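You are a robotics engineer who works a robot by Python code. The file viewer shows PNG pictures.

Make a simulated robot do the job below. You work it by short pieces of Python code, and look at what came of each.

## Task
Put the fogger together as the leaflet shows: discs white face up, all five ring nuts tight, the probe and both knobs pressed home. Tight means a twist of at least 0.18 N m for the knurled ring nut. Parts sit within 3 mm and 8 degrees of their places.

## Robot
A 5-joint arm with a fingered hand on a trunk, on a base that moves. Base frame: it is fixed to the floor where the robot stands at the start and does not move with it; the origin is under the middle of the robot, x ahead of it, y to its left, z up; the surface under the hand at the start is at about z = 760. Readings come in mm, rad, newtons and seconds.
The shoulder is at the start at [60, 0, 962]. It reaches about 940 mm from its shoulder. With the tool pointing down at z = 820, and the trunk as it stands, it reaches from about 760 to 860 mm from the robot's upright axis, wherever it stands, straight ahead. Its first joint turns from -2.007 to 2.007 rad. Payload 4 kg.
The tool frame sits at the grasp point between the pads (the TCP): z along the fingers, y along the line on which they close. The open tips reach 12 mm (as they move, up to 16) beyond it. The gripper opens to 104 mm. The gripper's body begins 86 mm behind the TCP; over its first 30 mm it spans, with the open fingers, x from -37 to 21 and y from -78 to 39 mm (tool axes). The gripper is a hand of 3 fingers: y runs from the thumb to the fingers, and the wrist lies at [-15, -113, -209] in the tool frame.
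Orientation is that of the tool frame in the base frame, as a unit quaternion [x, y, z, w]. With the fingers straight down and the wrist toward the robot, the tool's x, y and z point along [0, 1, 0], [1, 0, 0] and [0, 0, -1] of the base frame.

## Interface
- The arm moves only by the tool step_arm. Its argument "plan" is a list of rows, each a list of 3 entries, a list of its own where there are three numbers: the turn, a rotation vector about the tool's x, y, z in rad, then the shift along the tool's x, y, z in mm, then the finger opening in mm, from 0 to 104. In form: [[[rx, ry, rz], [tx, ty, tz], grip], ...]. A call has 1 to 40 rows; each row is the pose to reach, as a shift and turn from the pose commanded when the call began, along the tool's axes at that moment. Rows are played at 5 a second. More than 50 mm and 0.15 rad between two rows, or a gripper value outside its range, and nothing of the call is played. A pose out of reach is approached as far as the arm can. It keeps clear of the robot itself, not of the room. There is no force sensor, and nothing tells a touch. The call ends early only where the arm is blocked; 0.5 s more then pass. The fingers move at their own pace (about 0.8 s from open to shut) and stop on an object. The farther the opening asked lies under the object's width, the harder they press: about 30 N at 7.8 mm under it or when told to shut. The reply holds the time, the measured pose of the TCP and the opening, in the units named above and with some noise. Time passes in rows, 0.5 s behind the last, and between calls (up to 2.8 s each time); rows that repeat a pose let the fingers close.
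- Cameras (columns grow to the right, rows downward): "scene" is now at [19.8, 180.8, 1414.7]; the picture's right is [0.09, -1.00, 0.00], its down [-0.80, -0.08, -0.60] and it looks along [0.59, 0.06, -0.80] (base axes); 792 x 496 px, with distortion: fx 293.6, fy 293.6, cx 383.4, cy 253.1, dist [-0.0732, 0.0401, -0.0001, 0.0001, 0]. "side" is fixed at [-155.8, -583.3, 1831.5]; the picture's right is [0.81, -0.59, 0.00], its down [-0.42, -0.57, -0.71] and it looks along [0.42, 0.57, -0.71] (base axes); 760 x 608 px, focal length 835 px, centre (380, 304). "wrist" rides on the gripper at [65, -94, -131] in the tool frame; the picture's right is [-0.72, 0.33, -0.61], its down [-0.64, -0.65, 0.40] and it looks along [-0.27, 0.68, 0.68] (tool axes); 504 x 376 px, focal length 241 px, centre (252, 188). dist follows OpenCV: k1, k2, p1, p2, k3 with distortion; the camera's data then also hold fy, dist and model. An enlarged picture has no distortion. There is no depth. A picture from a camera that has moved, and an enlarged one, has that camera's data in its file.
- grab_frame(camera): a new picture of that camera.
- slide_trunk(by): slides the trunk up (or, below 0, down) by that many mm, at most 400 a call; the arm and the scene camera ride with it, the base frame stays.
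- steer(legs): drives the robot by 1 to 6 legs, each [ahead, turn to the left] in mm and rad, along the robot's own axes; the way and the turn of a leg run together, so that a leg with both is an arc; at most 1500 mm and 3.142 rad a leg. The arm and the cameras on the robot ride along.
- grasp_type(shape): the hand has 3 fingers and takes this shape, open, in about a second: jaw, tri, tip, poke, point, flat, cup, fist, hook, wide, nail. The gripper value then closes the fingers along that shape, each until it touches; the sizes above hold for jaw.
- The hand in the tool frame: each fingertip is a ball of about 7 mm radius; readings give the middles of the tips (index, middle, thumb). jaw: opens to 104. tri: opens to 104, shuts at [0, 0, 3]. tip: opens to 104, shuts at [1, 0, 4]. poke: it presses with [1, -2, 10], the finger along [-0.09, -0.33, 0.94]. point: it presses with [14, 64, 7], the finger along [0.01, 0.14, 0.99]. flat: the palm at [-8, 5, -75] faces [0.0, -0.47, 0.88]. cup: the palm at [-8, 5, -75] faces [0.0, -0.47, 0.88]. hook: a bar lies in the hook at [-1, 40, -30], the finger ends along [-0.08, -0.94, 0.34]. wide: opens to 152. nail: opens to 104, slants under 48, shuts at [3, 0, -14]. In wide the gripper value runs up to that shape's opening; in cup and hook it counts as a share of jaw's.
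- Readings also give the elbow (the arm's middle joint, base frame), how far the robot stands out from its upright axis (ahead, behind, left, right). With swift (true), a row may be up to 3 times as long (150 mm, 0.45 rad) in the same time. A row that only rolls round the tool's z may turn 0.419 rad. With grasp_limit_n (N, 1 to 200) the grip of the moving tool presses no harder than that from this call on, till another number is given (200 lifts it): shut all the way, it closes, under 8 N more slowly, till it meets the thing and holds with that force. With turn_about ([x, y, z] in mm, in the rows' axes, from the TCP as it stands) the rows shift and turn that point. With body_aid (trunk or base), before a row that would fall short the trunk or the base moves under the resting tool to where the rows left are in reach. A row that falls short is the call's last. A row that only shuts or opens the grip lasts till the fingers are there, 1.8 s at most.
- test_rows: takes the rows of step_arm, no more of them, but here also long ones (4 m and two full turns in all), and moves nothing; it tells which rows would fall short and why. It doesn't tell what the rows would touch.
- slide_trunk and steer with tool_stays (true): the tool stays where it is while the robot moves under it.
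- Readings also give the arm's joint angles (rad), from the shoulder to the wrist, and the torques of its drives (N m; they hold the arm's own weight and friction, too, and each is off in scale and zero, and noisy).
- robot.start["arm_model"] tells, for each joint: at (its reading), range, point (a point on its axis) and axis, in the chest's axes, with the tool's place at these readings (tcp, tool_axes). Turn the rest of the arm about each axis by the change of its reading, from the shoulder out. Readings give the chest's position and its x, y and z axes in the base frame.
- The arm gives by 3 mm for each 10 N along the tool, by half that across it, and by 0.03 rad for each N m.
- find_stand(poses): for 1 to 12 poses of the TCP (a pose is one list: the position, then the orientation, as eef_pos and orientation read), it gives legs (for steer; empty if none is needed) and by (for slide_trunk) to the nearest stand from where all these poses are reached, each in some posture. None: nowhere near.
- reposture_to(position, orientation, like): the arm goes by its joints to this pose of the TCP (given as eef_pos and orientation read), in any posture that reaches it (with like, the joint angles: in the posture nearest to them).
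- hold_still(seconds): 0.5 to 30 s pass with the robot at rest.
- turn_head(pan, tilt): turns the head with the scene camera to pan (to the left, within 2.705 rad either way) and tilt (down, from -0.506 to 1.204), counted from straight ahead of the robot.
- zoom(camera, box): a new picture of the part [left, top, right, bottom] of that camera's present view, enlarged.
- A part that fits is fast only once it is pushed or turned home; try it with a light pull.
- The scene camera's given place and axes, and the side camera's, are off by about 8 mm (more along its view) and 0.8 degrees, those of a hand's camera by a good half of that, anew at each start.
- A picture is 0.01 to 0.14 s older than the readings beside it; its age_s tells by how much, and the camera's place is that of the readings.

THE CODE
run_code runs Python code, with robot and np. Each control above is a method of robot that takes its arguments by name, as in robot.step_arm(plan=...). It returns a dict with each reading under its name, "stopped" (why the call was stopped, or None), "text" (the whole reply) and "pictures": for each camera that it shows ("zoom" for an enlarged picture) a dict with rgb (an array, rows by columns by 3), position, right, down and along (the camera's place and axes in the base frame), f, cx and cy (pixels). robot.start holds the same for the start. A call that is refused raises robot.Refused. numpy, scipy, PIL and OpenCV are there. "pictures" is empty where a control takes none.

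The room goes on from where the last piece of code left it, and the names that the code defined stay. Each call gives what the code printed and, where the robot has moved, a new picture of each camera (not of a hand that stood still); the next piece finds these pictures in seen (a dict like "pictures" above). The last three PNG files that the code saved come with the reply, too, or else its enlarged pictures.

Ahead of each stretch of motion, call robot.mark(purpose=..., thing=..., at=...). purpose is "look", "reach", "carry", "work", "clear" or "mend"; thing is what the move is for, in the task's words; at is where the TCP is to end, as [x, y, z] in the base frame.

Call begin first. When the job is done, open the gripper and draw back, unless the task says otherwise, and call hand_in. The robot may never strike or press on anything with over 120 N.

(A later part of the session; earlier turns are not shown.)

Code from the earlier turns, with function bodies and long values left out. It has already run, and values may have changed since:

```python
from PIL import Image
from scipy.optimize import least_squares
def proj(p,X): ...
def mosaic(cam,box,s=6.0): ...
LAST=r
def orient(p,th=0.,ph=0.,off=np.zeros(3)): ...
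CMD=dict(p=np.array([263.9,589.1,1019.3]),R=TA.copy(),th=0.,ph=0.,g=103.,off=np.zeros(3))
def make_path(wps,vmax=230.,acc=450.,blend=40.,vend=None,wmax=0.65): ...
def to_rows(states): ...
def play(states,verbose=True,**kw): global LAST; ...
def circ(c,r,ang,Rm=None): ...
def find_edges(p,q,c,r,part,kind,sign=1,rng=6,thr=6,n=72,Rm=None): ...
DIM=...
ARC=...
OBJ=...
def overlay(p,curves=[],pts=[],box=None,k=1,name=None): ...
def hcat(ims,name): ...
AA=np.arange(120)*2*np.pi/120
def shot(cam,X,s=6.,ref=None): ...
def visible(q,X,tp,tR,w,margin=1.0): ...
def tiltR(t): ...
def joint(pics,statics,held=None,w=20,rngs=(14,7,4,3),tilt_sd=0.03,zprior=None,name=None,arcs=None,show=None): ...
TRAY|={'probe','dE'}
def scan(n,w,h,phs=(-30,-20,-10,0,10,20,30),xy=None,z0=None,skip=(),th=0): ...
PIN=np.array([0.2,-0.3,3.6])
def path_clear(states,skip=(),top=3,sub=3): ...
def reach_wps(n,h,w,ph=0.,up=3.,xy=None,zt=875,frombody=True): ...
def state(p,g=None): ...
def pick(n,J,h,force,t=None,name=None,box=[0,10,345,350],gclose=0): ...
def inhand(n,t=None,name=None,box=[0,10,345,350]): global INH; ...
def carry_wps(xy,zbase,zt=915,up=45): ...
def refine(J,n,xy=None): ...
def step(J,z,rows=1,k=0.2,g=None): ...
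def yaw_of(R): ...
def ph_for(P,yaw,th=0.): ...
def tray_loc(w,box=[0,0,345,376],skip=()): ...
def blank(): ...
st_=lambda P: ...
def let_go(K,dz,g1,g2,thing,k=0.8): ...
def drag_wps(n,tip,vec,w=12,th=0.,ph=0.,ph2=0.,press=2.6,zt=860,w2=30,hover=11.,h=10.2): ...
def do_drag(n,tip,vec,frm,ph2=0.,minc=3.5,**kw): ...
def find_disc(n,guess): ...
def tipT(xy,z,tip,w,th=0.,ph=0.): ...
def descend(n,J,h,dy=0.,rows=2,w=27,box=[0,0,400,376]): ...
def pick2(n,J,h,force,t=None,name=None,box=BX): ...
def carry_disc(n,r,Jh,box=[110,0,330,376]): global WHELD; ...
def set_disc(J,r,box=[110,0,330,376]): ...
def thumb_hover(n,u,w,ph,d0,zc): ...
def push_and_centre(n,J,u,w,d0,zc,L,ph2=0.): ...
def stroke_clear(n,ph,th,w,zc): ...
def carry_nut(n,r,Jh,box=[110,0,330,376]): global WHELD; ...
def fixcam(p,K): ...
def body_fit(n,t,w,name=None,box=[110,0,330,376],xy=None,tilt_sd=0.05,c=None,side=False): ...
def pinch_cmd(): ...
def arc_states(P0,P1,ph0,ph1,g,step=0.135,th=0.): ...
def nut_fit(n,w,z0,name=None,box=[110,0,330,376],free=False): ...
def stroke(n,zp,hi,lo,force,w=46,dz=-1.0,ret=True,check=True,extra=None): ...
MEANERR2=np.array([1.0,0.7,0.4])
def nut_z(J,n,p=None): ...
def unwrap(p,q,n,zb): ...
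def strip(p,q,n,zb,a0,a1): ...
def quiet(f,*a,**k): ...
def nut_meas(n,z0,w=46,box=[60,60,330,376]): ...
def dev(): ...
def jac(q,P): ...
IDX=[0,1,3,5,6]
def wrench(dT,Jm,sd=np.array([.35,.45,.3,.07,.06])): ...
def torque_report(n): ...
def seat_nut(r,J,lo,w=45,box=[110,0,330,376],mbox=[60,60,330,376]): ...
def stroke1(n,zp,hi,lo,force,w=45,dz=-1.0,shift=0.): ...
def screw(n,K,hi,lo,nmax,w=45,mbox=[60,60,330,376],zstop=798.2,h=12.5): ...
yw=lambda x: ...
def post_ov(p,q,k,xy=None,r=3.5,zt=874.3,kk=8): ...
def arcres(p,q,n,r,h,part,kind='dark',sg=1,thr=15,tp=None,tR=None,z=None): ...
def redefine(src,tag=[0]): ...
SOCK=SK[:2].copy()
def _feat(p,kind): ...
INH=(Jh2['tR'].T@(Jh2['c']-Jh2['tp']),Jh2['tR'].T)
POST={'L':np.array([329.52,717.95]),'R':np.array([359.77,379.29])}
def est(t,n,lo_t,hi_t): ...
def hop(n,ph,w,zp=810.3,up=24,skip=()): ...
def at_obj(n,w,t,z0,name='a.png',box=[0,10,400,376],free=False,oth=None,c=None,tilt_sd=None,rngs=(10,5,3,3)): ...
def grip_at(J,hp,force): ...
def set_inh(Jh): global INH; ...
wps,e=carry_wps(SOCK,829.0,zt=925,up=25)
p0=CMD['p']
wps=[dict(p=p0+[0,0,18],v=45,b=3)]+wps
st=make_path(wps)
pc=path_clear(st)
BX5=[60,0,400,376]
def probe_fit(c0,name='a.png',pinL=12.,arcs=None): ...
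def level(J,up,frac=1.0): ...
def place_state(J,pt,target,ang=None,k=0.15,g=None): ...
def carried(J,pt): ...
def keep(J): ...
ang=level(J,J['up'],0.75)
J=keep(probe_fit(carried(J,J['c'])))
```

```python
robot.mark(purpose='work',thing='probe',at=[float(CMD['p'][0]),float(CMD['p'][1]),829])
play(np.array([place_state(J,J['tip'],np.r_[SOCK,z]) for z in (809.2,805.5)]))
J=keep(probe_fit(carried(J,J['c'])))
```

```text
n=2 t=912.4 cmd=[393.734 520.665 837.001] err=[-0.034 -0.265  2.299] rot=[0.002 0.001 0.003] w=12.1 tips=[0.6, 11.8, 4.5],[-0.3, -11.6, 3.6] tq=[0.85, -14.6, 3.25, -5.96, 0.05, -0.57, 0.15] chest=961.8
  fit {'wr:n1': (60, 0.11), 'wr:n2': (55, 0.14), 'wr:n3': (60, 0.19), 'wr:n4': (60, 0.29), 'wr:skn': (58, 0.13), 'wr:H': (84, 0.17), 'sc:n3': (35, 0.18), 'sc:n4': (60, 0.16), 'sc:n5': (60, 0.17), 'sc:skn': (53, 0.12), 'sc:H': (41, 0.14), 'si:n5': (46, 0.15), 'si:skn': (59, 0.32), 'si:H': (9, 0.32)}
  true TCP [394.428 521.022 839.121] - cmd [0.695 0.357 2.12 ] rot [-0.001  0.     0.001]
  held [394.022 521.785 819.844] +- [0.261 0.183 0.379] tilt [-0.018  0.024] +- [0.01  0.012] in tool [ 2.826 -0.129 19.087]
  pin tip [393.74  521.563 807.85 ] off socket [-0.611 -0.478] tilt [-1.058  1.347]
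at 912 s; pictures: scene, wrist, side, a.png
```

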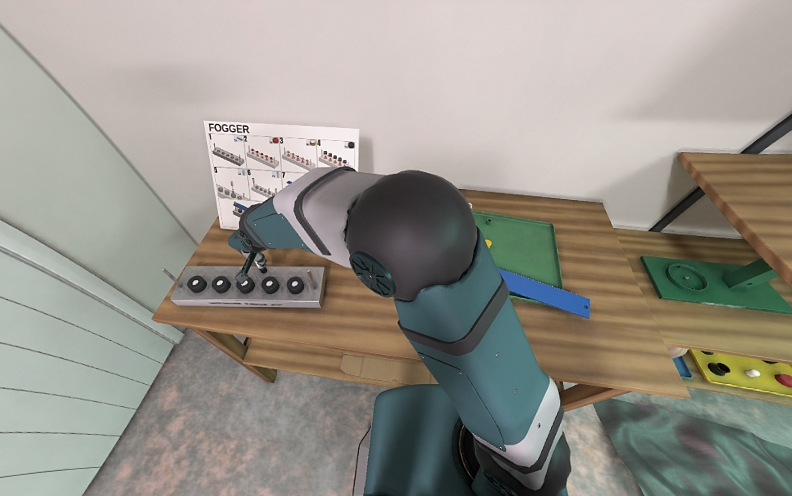

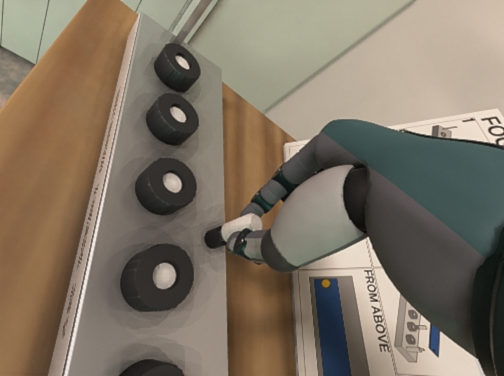

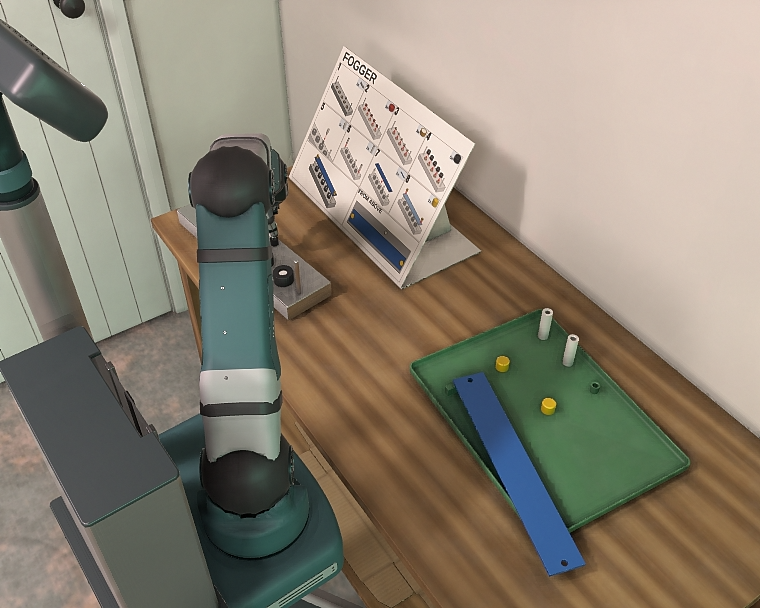

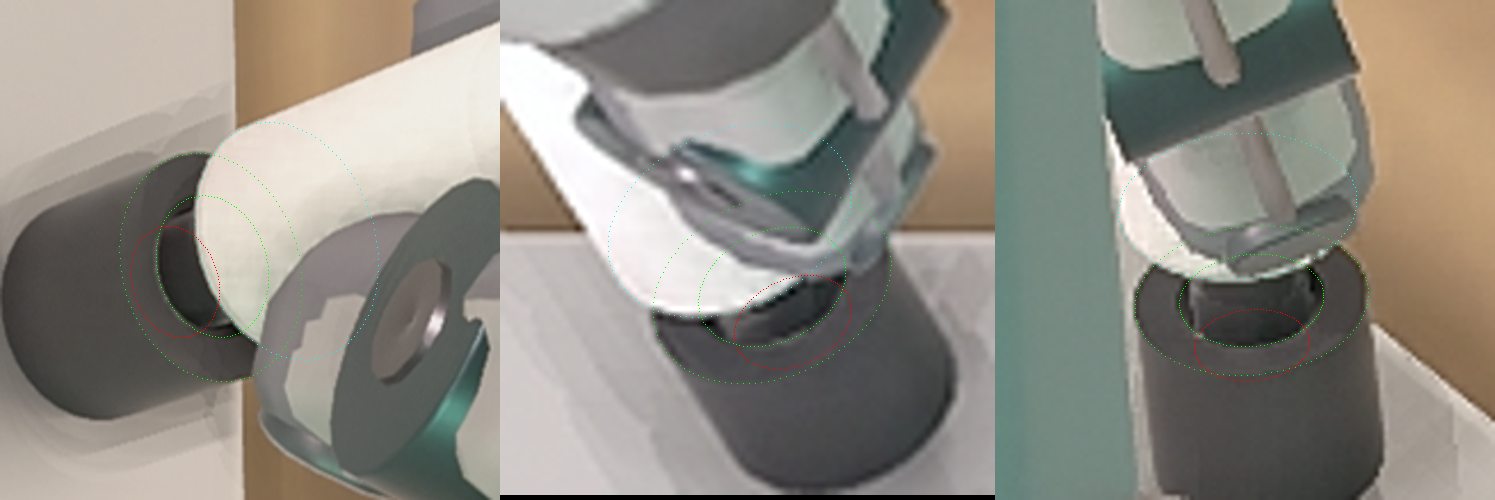

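```python
p0=CMD['p'].copy()+[0.3,0.3,0]
play(np.array([state(p0-[0,0,d]) for d in (2.5,5,7.5,10)]),grasp_limit_n=28)
c=carried(J,J['c']); c[2]=max(c[2],811.3)
pw=robot.grab_frame(camera='wrist')['pictures']['wrist']
J=keep(probe_fit(np.r_[SOCK,max(811.3,LAST['eef_pos'][2]-19.3)]))
```

```text
n=4 t=913.7 cmd=[394.034 520.965 827.001] err=[-0.534 -1.065  4.599] rot=[0.002 0.001 0.003] w=11.1 tips=[1.0, 12.1, 3.7],[0.6, -10.4, 1.8] tq=[0.88, -12.57, 3.2, -4.97, 0.01, -0.59, 0.15] chest=961.7
  fit {'wr:n1': (60, 0.07), 'wr:n2': (54, 0.11), 'wr:n3': (60, 0.21), 'wr:n4': (60, 0.28), 'wr:skn': (50, 0.08), 'wr:H': (83, 0.18), 'sc:n3': (30, 0.14), 'sc:n4': (60, 0.14), 'sc:n5': (60, 0.16), 'sc:skn': (47, 0.1), 'sc:H': (37, 0.2), 'si:n5': (60, 0.12), 'si:skn': (56, 0.36), 'si:H': (7, 0.14)}
  true TCP [394.964 521.408 831.842] - cmd [0.93  0.443 4.841] rot [-0.002 -0.     0.001]
  held [394.148 521.848 813.266] +- [0.277 0.192 0.366] tilt [-0.03   0.053] +- [0.01  0.013] in tool [ 2.985 -0.591 18.348]
  pin tip [393.515 521.488 801.288] off socket [-0.836 -0.553] tilt [-1.719  3.024]
at 914 s; pictures: scene, wrist, side, a.png
```

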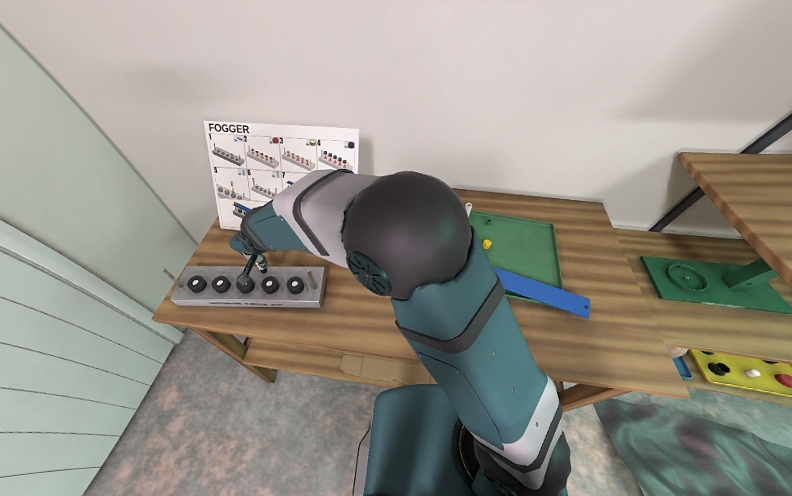

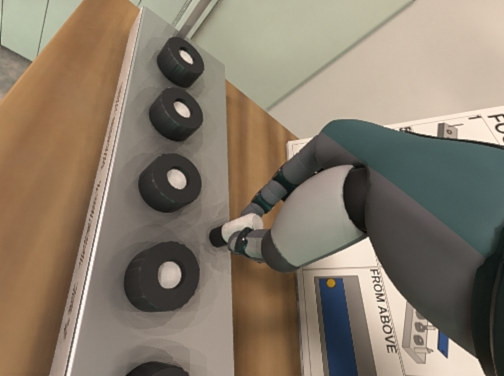

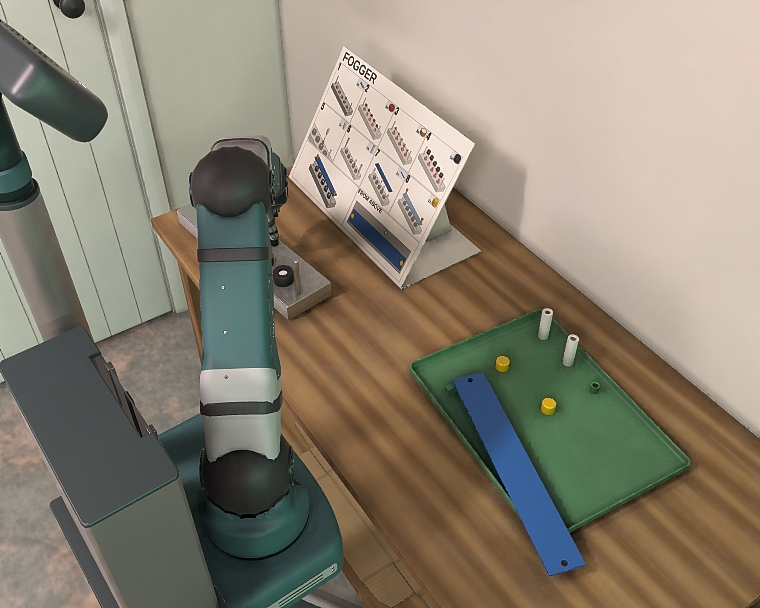

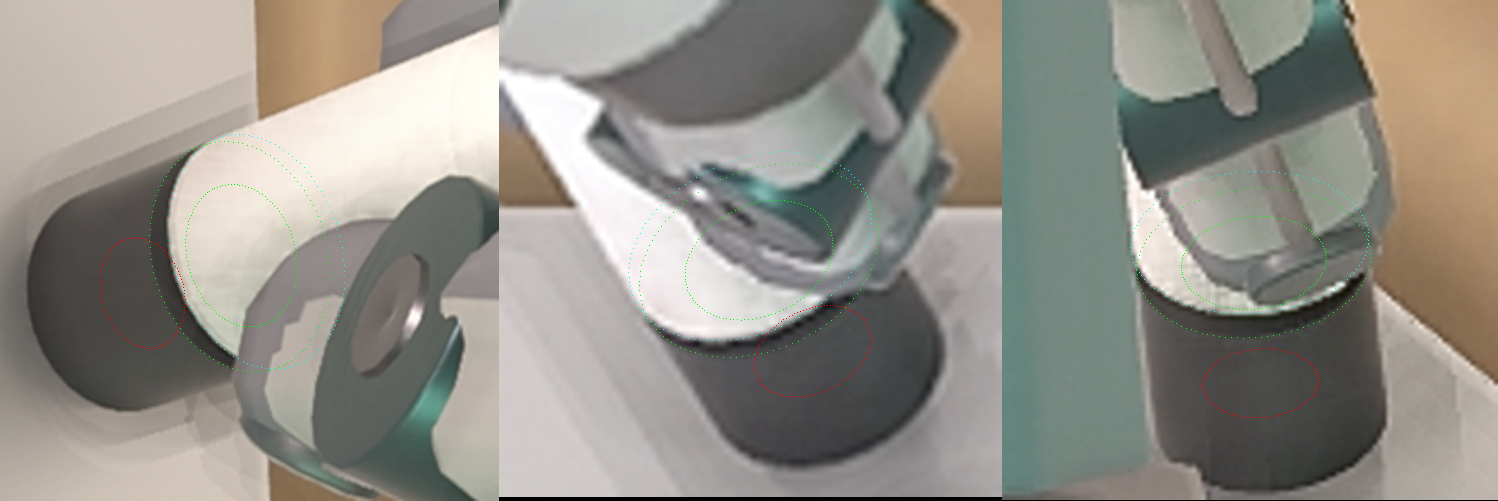

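```python
p0=CMD['p'].copy()+[-0.8,-0.4,0]
play(np.array([state(p0-[0,0,d]) for d in (2.3,4.6,7)]))
J=keep(probe_fit(np.r_[SOCK,811.5]))
def push_force(n_xy,T0):
    dT=np.array(LAST['joint torques'])[IDX]-np.array(T0)[IDX]; x,sd=wrench(dT,jac(LAST['joint angles'],CMD['p'])); print('  force on the hand',x[:3],'+-',sd[:3])
T0=[0.9,-17.2,3.0,-7.05,0.04,-0.98,0.18]; push_force(SOCK,T0)
```

```text
n=3 t=914.4 cmd=[393.234 520.565 820.001] err=[ 1.166 -0.365 10.199] rot=[-0.007 -0.001  0.004] w=11.2 tips=[1.0, 12.1, 3.7],[0.6, -10.4, 1.8] tq=[1.45, -6.28, 2.73, -0.46, -0.05, 0.87, 0.07] chest=961.7
  fit {'wr:n1': (60, 0.24), 'wr:n2': (53, 0.23), 'wr:n3': (60, 0.32), 'wr:n4': (60, 0.28), 'wr:skn': (50, 0.14), 'wr:H': (83, 0.18), 'sc:n3': (25, 0.08), 'sc:n4': (60, 0.12), 'sc:n5': (60, 0.12), 'sc:skn': (44, 0.09), 'sc:H': (37, 0.24), 'si:n5': (60, 0.17), 'si:skn': (50, 0.25), 'si:H': (6, 0.07)}
  true TCP [394.49  520.699 830.063] - cmd [ 1.257  0.135 10.063] rot [-0.007 -0.     0.003]
  held [393.794 521.513 812.234] +- [0.237 0.173 0.289] tilt [-0.016  0.039] +- [0.009 0.011] in tool [ 2.953 -0.267 17.614]
  pin tip [393.331 521.326 800.244] off socket [-1.02  -0.715] tilt [-0.891  2.215]
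  force on the hand [-1.48  -0.759 17.681] +- [0.587 0.653 0.773]
at 914 s; pictures: scene, wrist, side, a.png
```

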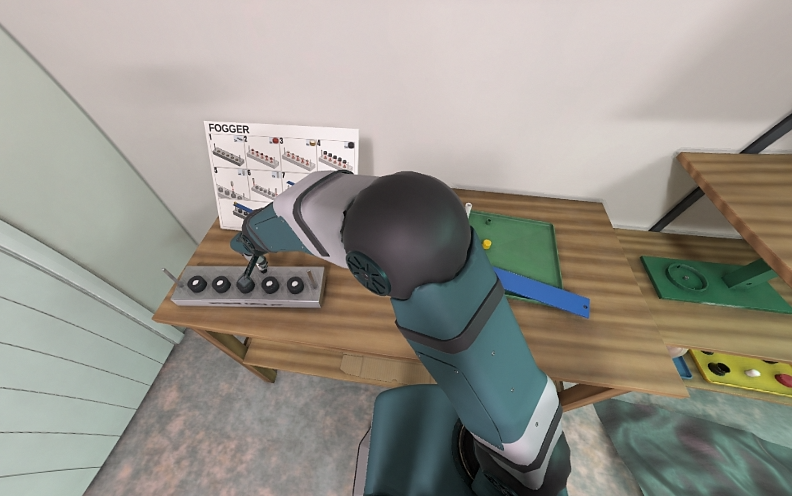

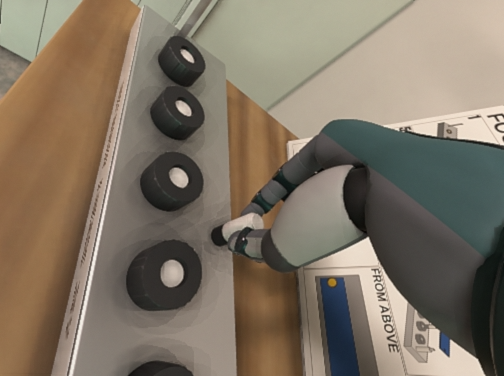

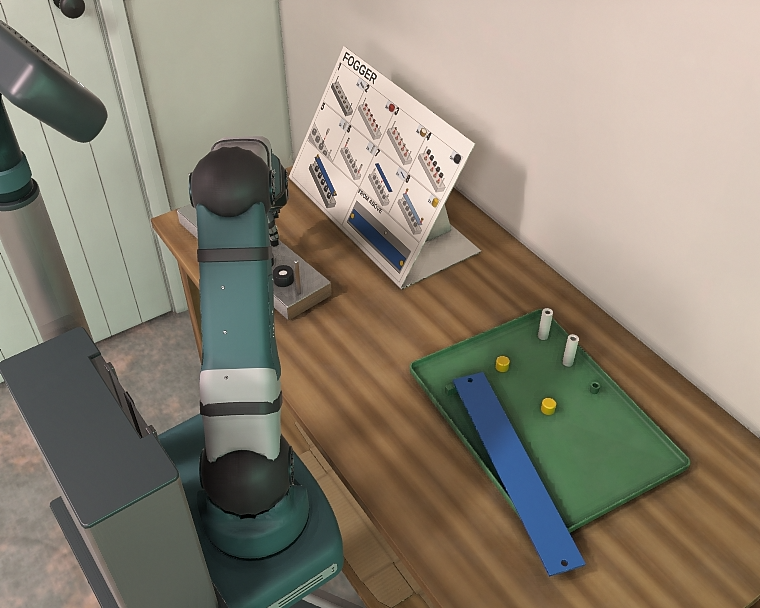

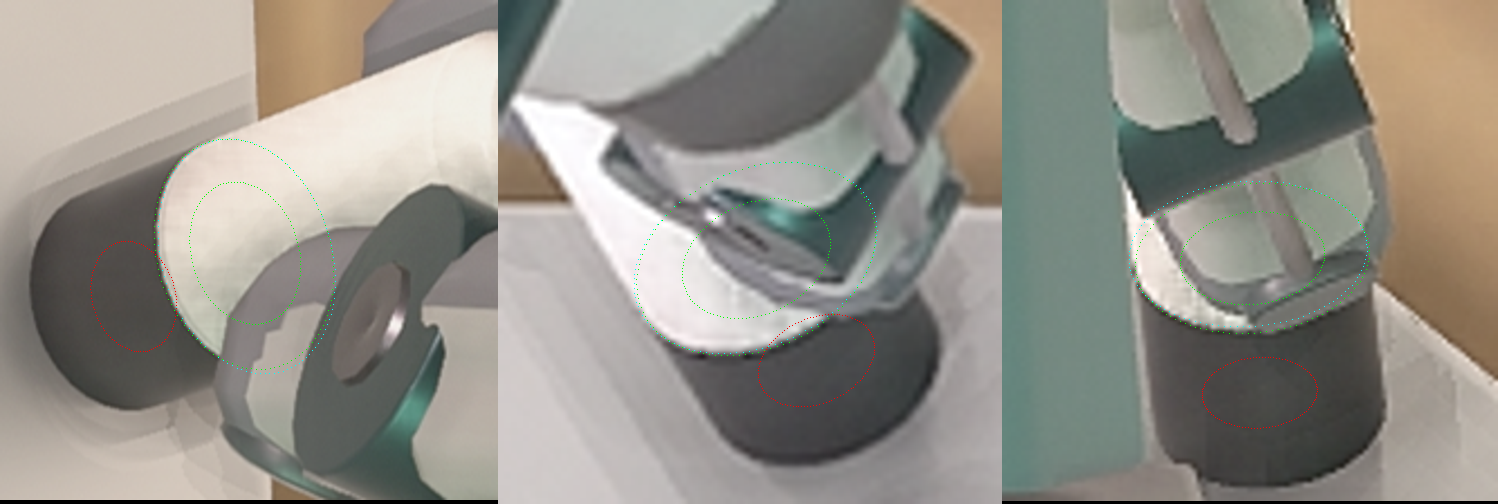

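```python
def gap_z(J,xy,r,kind='white',z0=811.3):
    out=[]
    for p,q in zip(J['pics'],J['Q']):
        e=find_edges(p,q,np.r_[xy,z0],r,'near',kind,1,6,10,n=144); ok=visible(q,circ(np.r_[xy,z0],r,e['ang']),J['tp'],J['tR'],LAST['width'],1.5)
        if ok.sum()<5: continue
        f=lambda x: np.sum((proj(q,circ(np.r_[xy,x[0]],r,e['ang'][ok]))-e['E'][ok])*e['N'][ok],1)
        s=least_squares(f,[z0],loss='soft_l1',f_scale=0.3); out.append((p['cam'],int(ok.sum()),round(float(s.x[0]),2),round(float(np.median(np.abs(s.fun))),2)))
    print(out)
gap_z(J,SOCK,8.04)
ims=[]
for p,q in zip(J['pics'],J['Q']):
    ctr=np.r_[SOCK,809]; m=proj(q,ctr); hh=12*p['f']/((ctr-q['position'])@q['along']); pp=dict(p); pp['rgb']=np.clip(255*(p['rgb']/255.)**0.6,0,255).astype(np.uint8)
    ims.append(overlay(pp,[],box=(m[0]-hh,m[1]-hh,m[0]+hh,m[1]+hh),k=250/hh))
hcat(ims,'a.png')
```

```text
[('wrist', 45, 811.71, 0.38), ('scene', 24, 811.97, 0.15)]
at 914 s; pictures: a.png
```

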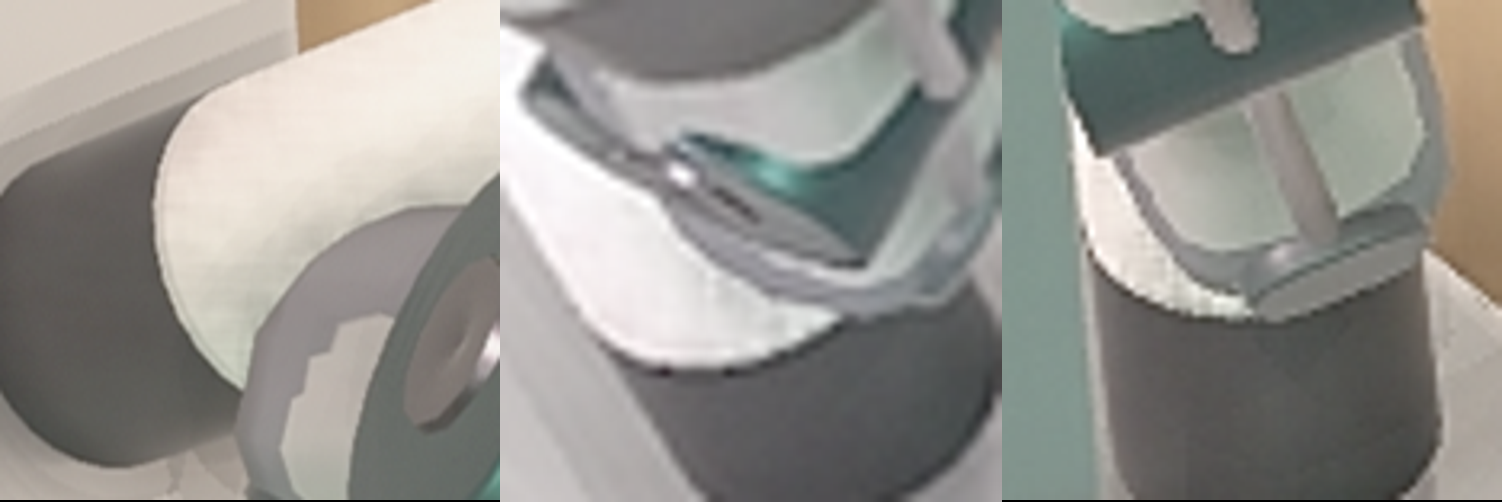

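```python
p0=CMD['p'].copy()+[-0.3,0,0]
play(np.array([state(p0-[0,0,d]) for d in (2.2,4.5)]))
J=keep(probe_fit(np.r_[SOCK,811.5])); push_force(SOCK,T0); gap_z(J,SOCK,8.04)
```

```text
n=2 t=915.0 cmd=[392.934 520.565 815.501] err=[ 0.166 -0.565 13.599] rot=[-0.013  0.     0.005] w=11.6 tips=[1.0, 12.1, 3.7],[-1.1, -11.0, 1.6] tq=[1.02, -1.95, 3.09, 1.71, 0.02, 1.14, 0.09] chest=962.8
  fit {'wr:n1': (60, 0.25), 'wr:n2': (53, 0.22), 'wr:n3': (60, 0.38), 'wr:n4': (59, 0.31), 'wr:skn': (47, 0.14), 'wr:H': (84, 0.16), 'sc:n3': (23, 0.1), 'sc:n4': (60, 0.11), 'sc:n5': (60, 0.12), 'sc:skn': (42, 0.06), 'sc:H': (33, 0.23), 'si:n5': (60, 0.16), 'si:skn': (50, 0.25), 'si:H': (6, 0.09)}
  true TCP [394.152 520.873 829.4  ] - cmd [ 1.218  0.308 13.899] rot [-0.01  -0.     0.003]
  held [393.743 521.519 812.106] +- [0.243 0.176 0.296] tilt [-0.023  0.033] +- [0.009 0.011] in tool [ 2.565 -0.334 17.117]
  pin tip [393.347 521.239 800.115] off socket [-1.003 -0.802] tilt [-1.337  1.889]
  force on the hand [-2.52  -3.681 25.612] +- [0.584 0.649 0.776]
[('wrist', 43, 811.52, 0.16), ('scene', 21, 811.71, 0.14)]
at 915 s; pictures: scene, wrist, side, a.png
```

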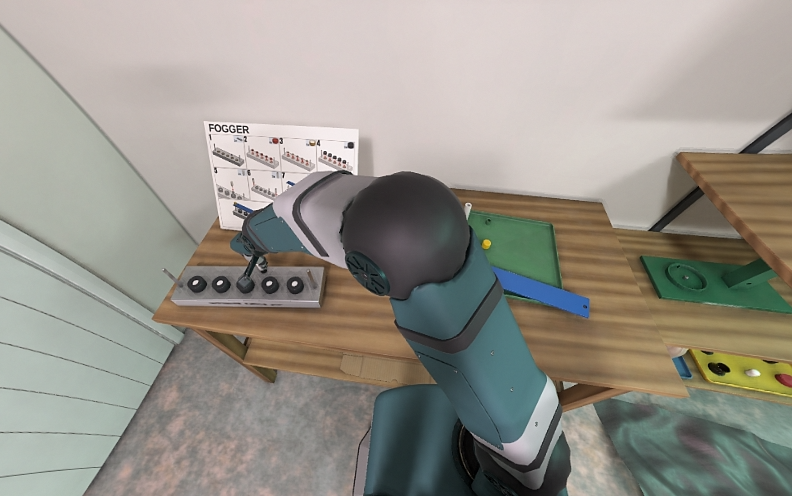

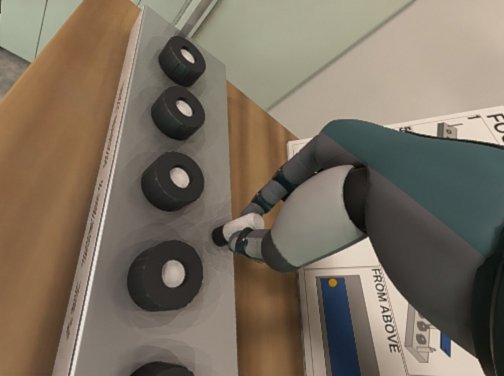

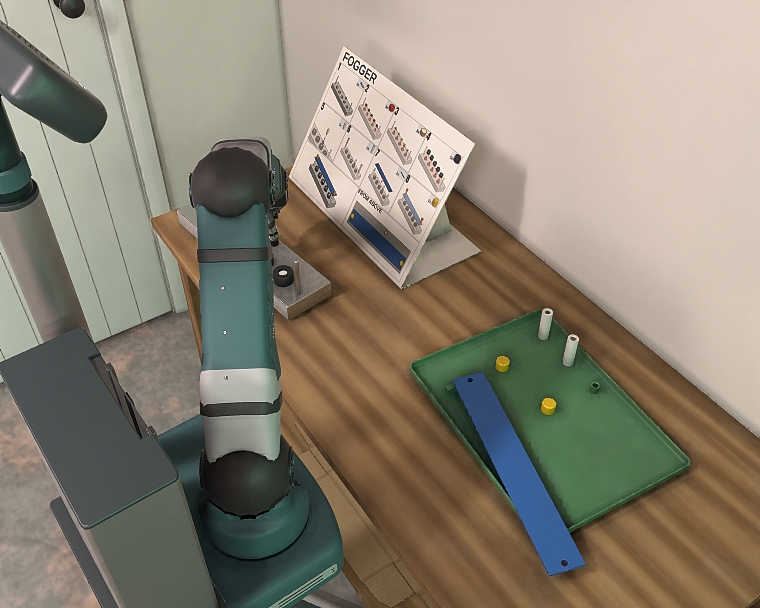

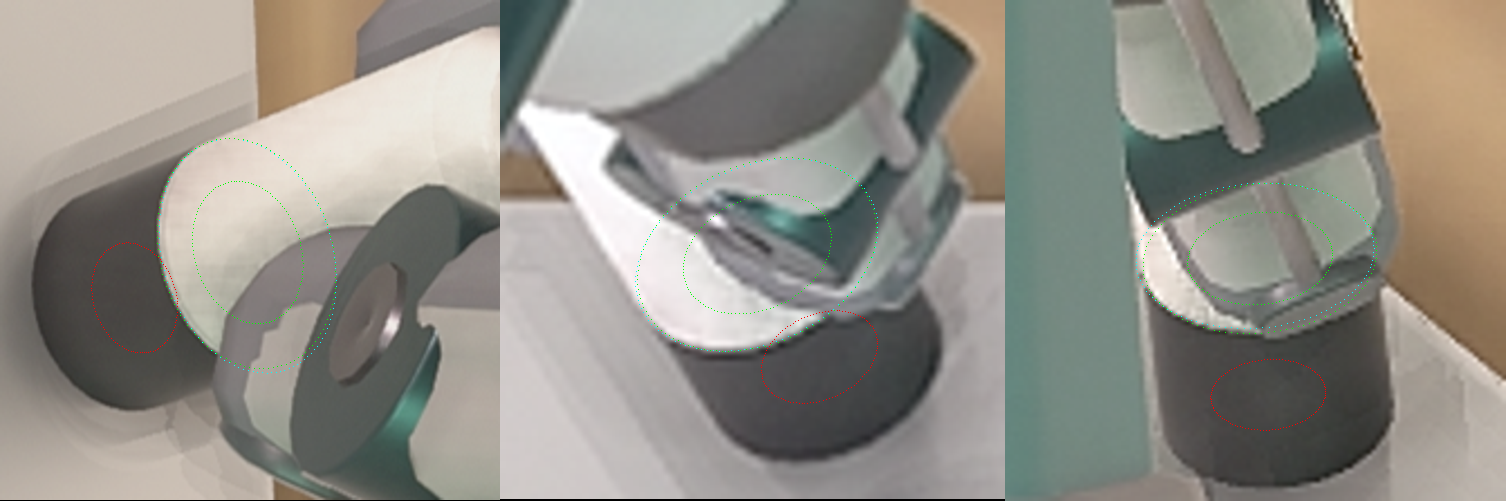

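```python
p0=CMD['p'].copy()+[0.4,0.4,0]
play(np.array([state(np.r_[p0[:2],z]) for z in (821,827,830.5,832.5)]))
J=keep(probe_fit(np.r_[SOCK,811.8])); push_force(SOCK,T0); gap_z(J,SOCK,8.04)
```

```text
n=4 t=916.2 cmd=[393.334 520.965 832.5  ] err=[-0.734  0.335 -1.9  ] rot=[0.002 0.003 0.001] w=10.9 tips=[1.0, 12.1, 3.7],[-1.1, -11.0, 1.6] tq=[0.95, -19.98, 3.12, -9.01, -0.05, -1.43, 0.14] chest=961.8
  fit {'wr:n1': (60, 0.26), 'wr:n2': (54, 0.26), 'wr:n3': (60, 0.31), 'wr:n4': (60, 0.34), 'wr:skn': (49, 0.16), 'wr:H': (84, 0.19), 'sc:n3': (29, 0.11), 'sc:n4': (60, 0.1), 'sc:n5': (60, 0.1), 'sc:skn': (42, 0.06), 'sc:H': (37, 0.14), 'si:n5': (60, 0.18), 'si:skn': (52, 0.3), 'si:H': (6, 0.3)}
  true TCP [394.018 521.046 831.091] - cmd [ 0.684  0.081 -1.409] rot [0.002 0.002 0.002]
  held [393.862 521.66  812.036] +- [0.263 0.186 0.37 ] tilt [-0.028  0.029] +- [0.009 0.012] in tool [ 2.478 -0.099 18.903]
  pin tip [393.508 521.319 800.046] off socket [-0.843 -0.722] tilt [-1.628  1.689]
  force on the hand [ 0.095  0.512 -4.791] +- [0.6   0.673 0.768]
[('wrist', 45, 811.57, 0.12), ('scene', 24, 811.67, 0.14), ('side', 10, 811.66, 0.05)]
at 916 s; pictures: scene, wrist, side, a.png
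```

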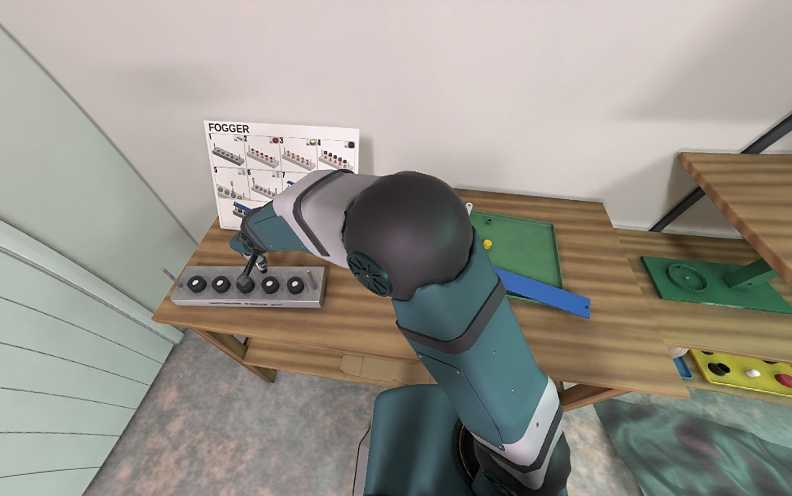

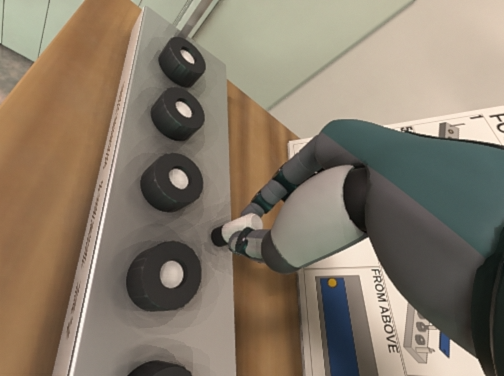

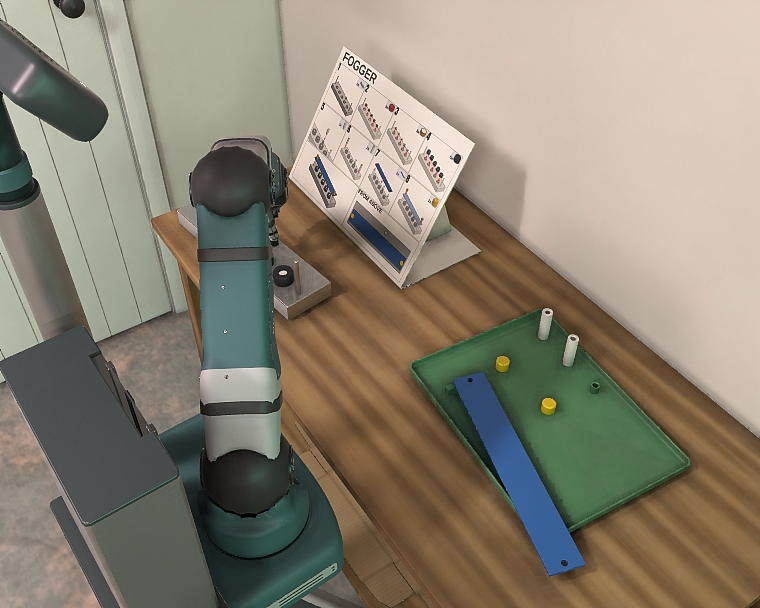

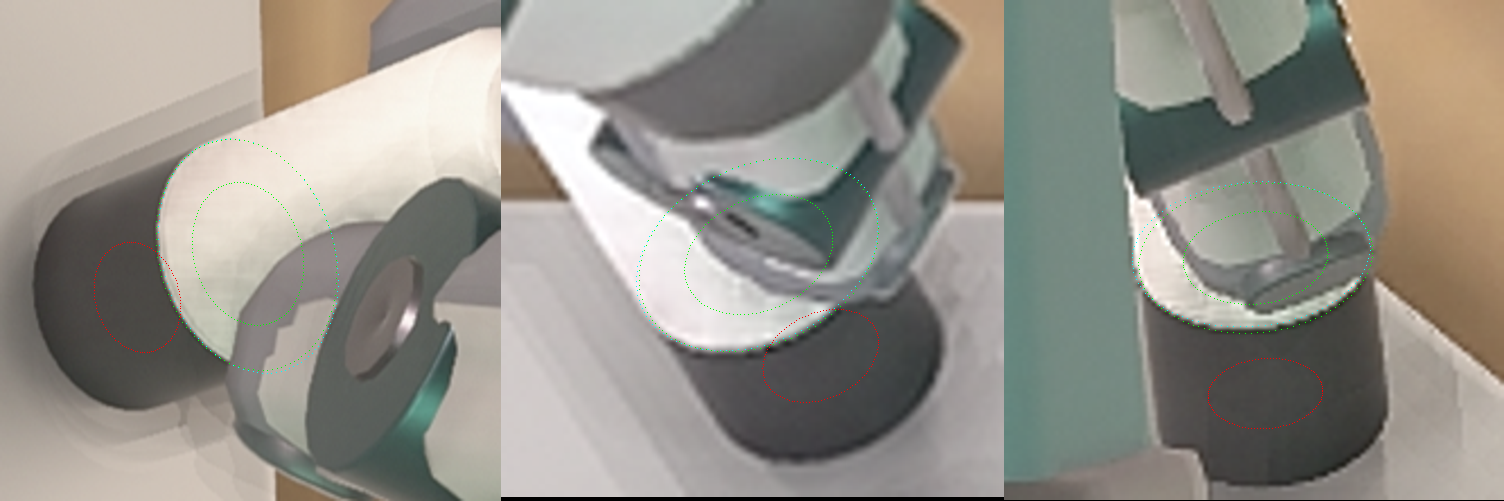

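```python
SOCKTOP=840.6; POSTTOP=875.3
ARC['tubeh']=[('tubeR','tubeH','far','white',1,10),('tubeR','zero','near','white',1,10)]+[('tubeR',f'h{h}','side','white',1,10) for h in range(3,58,4)]
scan('tB',27,50+3.6,phs=(-20,-15,-10)); scan('tA',27,50+3.6,phs=(-20,-15,-10))
robot.mark(purpose='clear',thing='probe',at=[float(CMD['p'][0]),float(CMD['p'][1]),870])
play(np.array([state(CMD['p'],28)]))
ph=np.radians(-15); st=make_path(reach_wps('tB',50+3.6,27,ph,up=3.5,zt=890)); pc=path_clear(st,skip=('tB',)); print(len(st),pc); assert pc[0][0]>4
robot.mark(purpose='reach',thing='spacer tube',at=[653.8,-3.7,818])
play(st); J=at_obj('tB',27,'tubeh',DIM['floor'])
```

```text
tB w27: -20:33.9 rimB#0 | -15:33.7 rimB#0 | -10:33.5 rimB#0 | 
tA w27: -20:32.3 tB#14 | -15:33.7 rimB#0 | -10:33.6 rimB#0 | 
n=1 t=917.5 cmd=[393.334 520.965 832.5  ] err=[-0.134 -0.265  0.3  ] rot=[0.002 0.003 0.004] w=31.1 tips=[0.8, 21.0, 4.1],[-0.2, -22.4, 3.3] tq=[0.27, -15.99, 2.76, -6.32, 0.15, -0.81, 0.18] chest=962.0
21 [(5.0, 'sock', 0), (14.3, 'r4', 6), (34.8, 'r3', 0)]
n=21 t=922.1 cmd=[653.157  -5.49  820.818] err=[-0.057  0.49   0.382] rot=[-0.     0.    -0.003] w=28.5 tips=[0.3, 21.2, 4.1],[-0.2, -22.4, 3.3] tq=[0.54, -15.11, 2.87, -6.62, 0.02, -1.06, 0.23] chest=962.0
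  fit {'wr:tA': (72, 0.13), 'wr:H': (117, 0.2), 'si:tA': (35, 0.16), 'si:kA': (22, 0.4), 'si:kB': (37, 0.58), 'si:H': (113, 0.1), 'sc:tA': (66, 0.1), 'sc:kA': (72, 0.13), 'sc:kB': (72, 0.19), 'sc:H': (84, 0.13)}
  true TCP [653.868  -4.432 822.171] - cmd [0.711 1.058 1.354] rot [-0.004  0.001 -0.006]
  held [653.864  -3.736 764.408] +- [0.125 0.085 0.137] tilt [ 0.001 -0.001] +- [0.002 0.002] in tool [-14.36   -2.449  55.901]
at 922 s; pictures: scene, wrist, side, a.png
```

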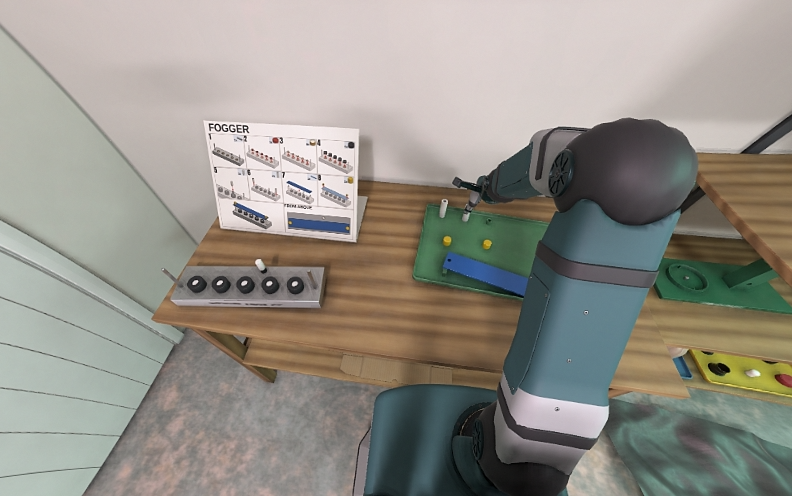

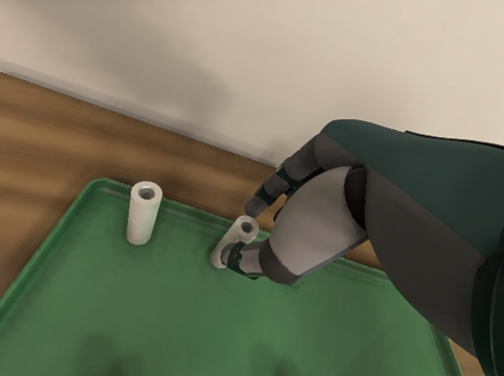

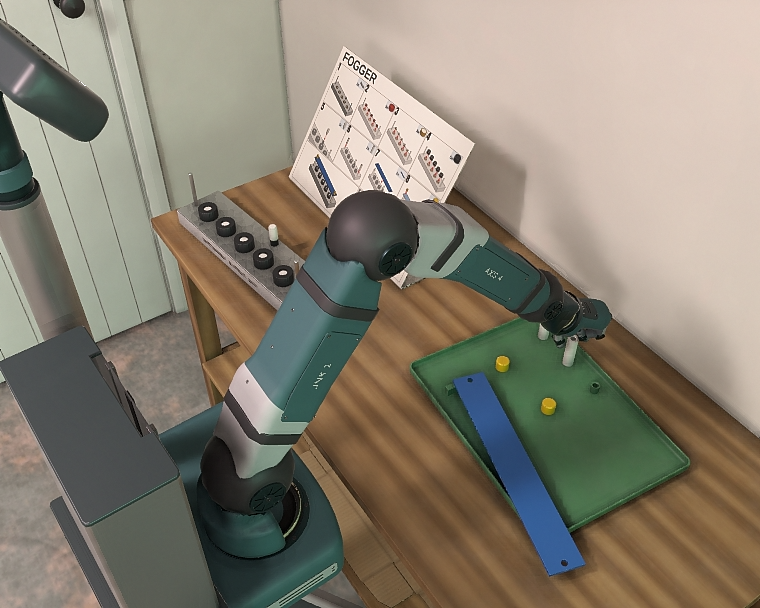

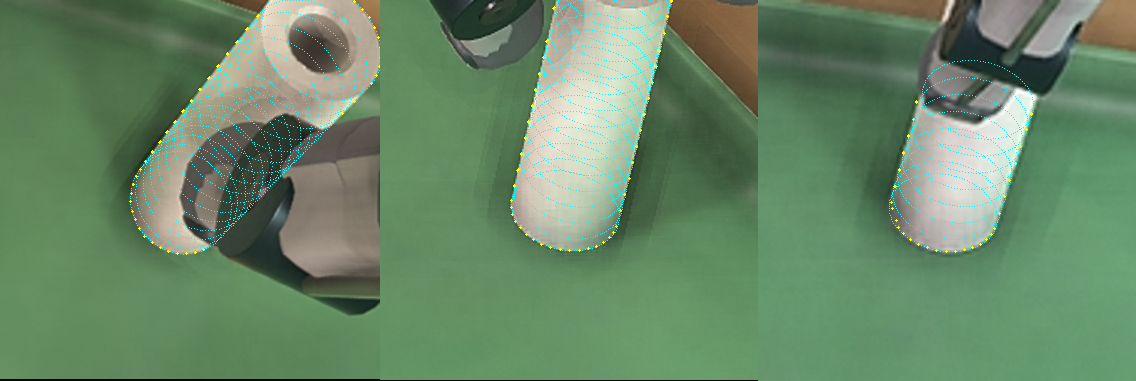

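```python
def grip_at(J,hp,force,ang=None):
    s=place_state(J,J['tp']+J['tR']@PIN,J['c']+[0,0,hp],ang,k=0.2); play(np.array([s,np.r_[s[:5],0]]),grasp_limit_n=force)
OBJ['tB']['xy']=J['c'][:2].copy()
grip_at(J,50,10,(0,CMD['ph'])); Jh=at_obj('tB',16,'tubeh',DIM['floor'],free=True); set_inh(Jh)
PB2=mosaic('scene',[150,240,340,320],s=6); Image.fromarray(PB2['rgb']).save('b.png')
```

```text
n=2 t=923.4 cmd=[652.933  -5.874 816.67 ] err=[-0.633  0.074  1.63 ] rot=[-0.004  0.003 -0.001] w=14.6 tips=[-0.3, 13.6, 4.4],[0.1, -13.8, 2.6] tq=[1.09, -15.28, 3.33, -6.55, 0.02, -0.93, 0.2] chest=962.0
  fit {'wr:tA': (72, 0.1), 'wr:H': (116, 0.13), 'si:tA': (35, 0.11), 'si:kA': (21, 0.59), 'si:kB': (37, 0.63), 'si:H': (95, 0.09), 'sc:tA': (67, 0.14), 'sc:kA': (72, 0.16), 'sc:kB': (72, 0.14), 'sc:H': (92, 0.12)}
  true TCP [654.327  -5.159 817.653] - cmd [1.393 0.715 0.983] rot [-0.006  0.003 -0.001]
  held [653.178  -3.636 765.025] +- [0.142 0.089 0.185] tilt [0.005 0.022] +- [0.002 0.003] in tool [-12.849  -1.953  51.033]
  grip: lateral -0.16 along -1.65 height 49.20 tilt [0.272 1.286]
at 923 s; pictures: scene, wrist, side, a.png, b.png
```

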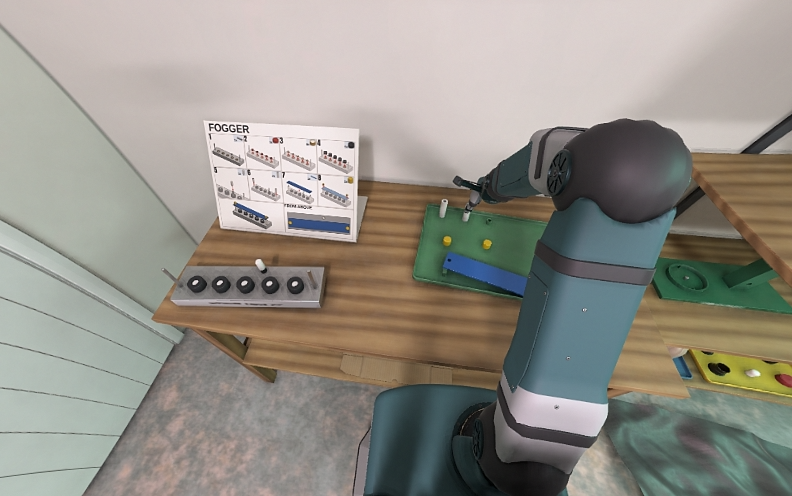

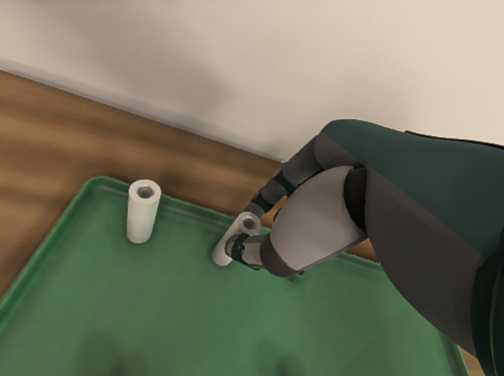

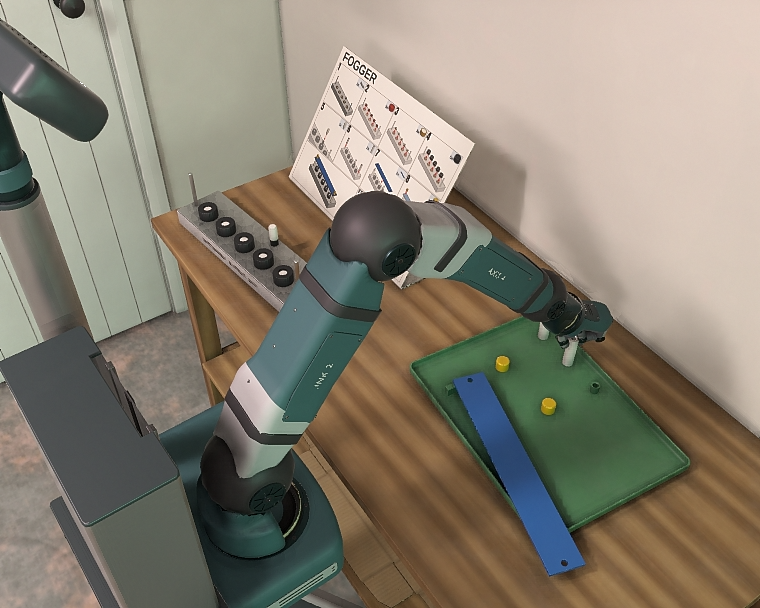

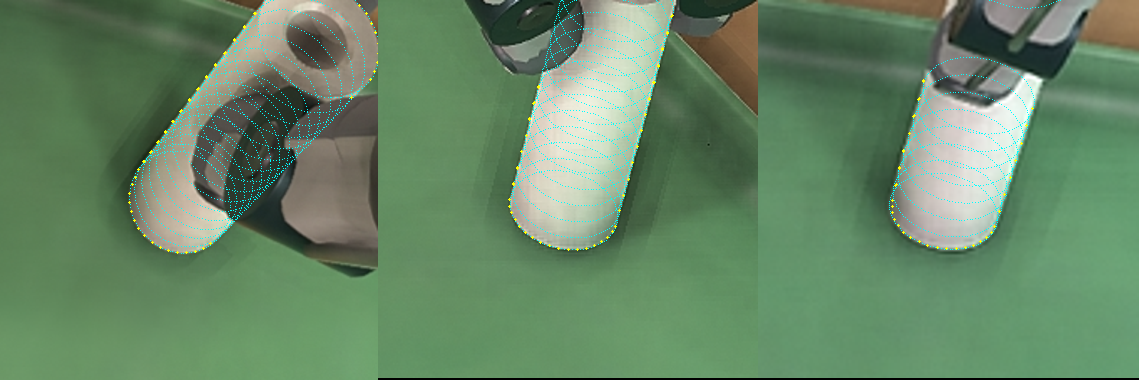

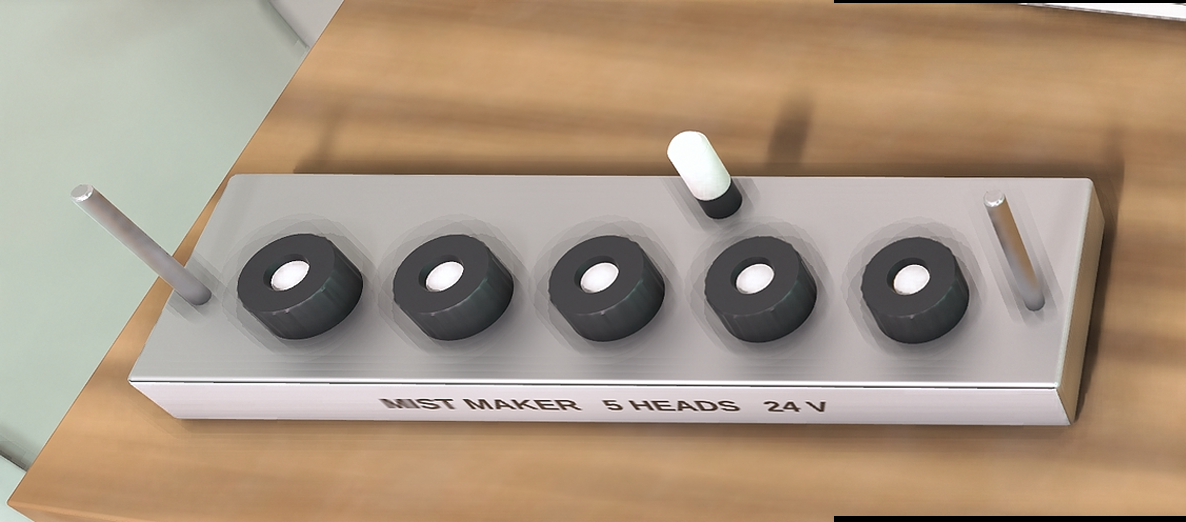

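```python
def carry_over(xy,zbase,Jh,zlift,zt,frac=1.0,via=(420,330),first=None):
    ang=level(Jh,tiltR(Jh['tilt'])[:,2],frac); T=np.r_[xy,zbase]-MEANERR2; e=T-orient(T,ang[0],ang[1],INH[0])@INH[0]; p0=CMD['p']
    wps=(first or [])+[dict(p=[p0[0],p0[1],zlift],v=150,b=30),dict(p=[via[0],via[1],zt+5],b=90,th=ang[0],ph=ang[1]),dict(p=[e[0],e[1],zt],b=14),dict(p=e,v=50)]
    return make_path(wps),e
TRAY.discard('tB'); st,e=carry_over(POST['L'],881.5,Jh,915,953); WHELD=15; pc=path_clear(st); WHELD=0; print(len(st),pc,e,np.degrees(st[-1][3:5]))
t=robot.test_rows(plan=to_rows(st)[0])['text']; print(t[:200]); assert t.startswith('every row')
robot.mark(purpose='carry',thing='spacer tube',at=[float(e[0]),float(e[1]),850])
play(st)
PWt=mosaic('wrist',[130,130,330,376],s=4); Image.fromarray(PWt['rgb']).save('a.png')
```

```text
25 [(37.4, 'rimB', 0), (49.1, 'L', 6), (52.2, 'tA', 6)] [329.785 717.154 933.747] [ -1.293 -15.235]
every row is in reach
fingertips at the last pose, as now bent (base frame): [[338.0, 727.0, 930.0], [343.0, 699.0, 979.0], [320.0, 707.0, 932.0]]
n=25 t=928.8 cmd=[329.785 717.154 933.747] err=[-0.985  0.046  1.053] rot=[ 0.003 -0.001 -0.   ] w=12.1 tips=[0.9, 13.0, 3.7],[0.8, -12.6, 3.1] tq=[0.66, -22.74, 2.85, -8.24, 0.08, -1.01, 0.17] chest=962.0
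at 929 s; pictures: scene, wrist, side, a.png
```

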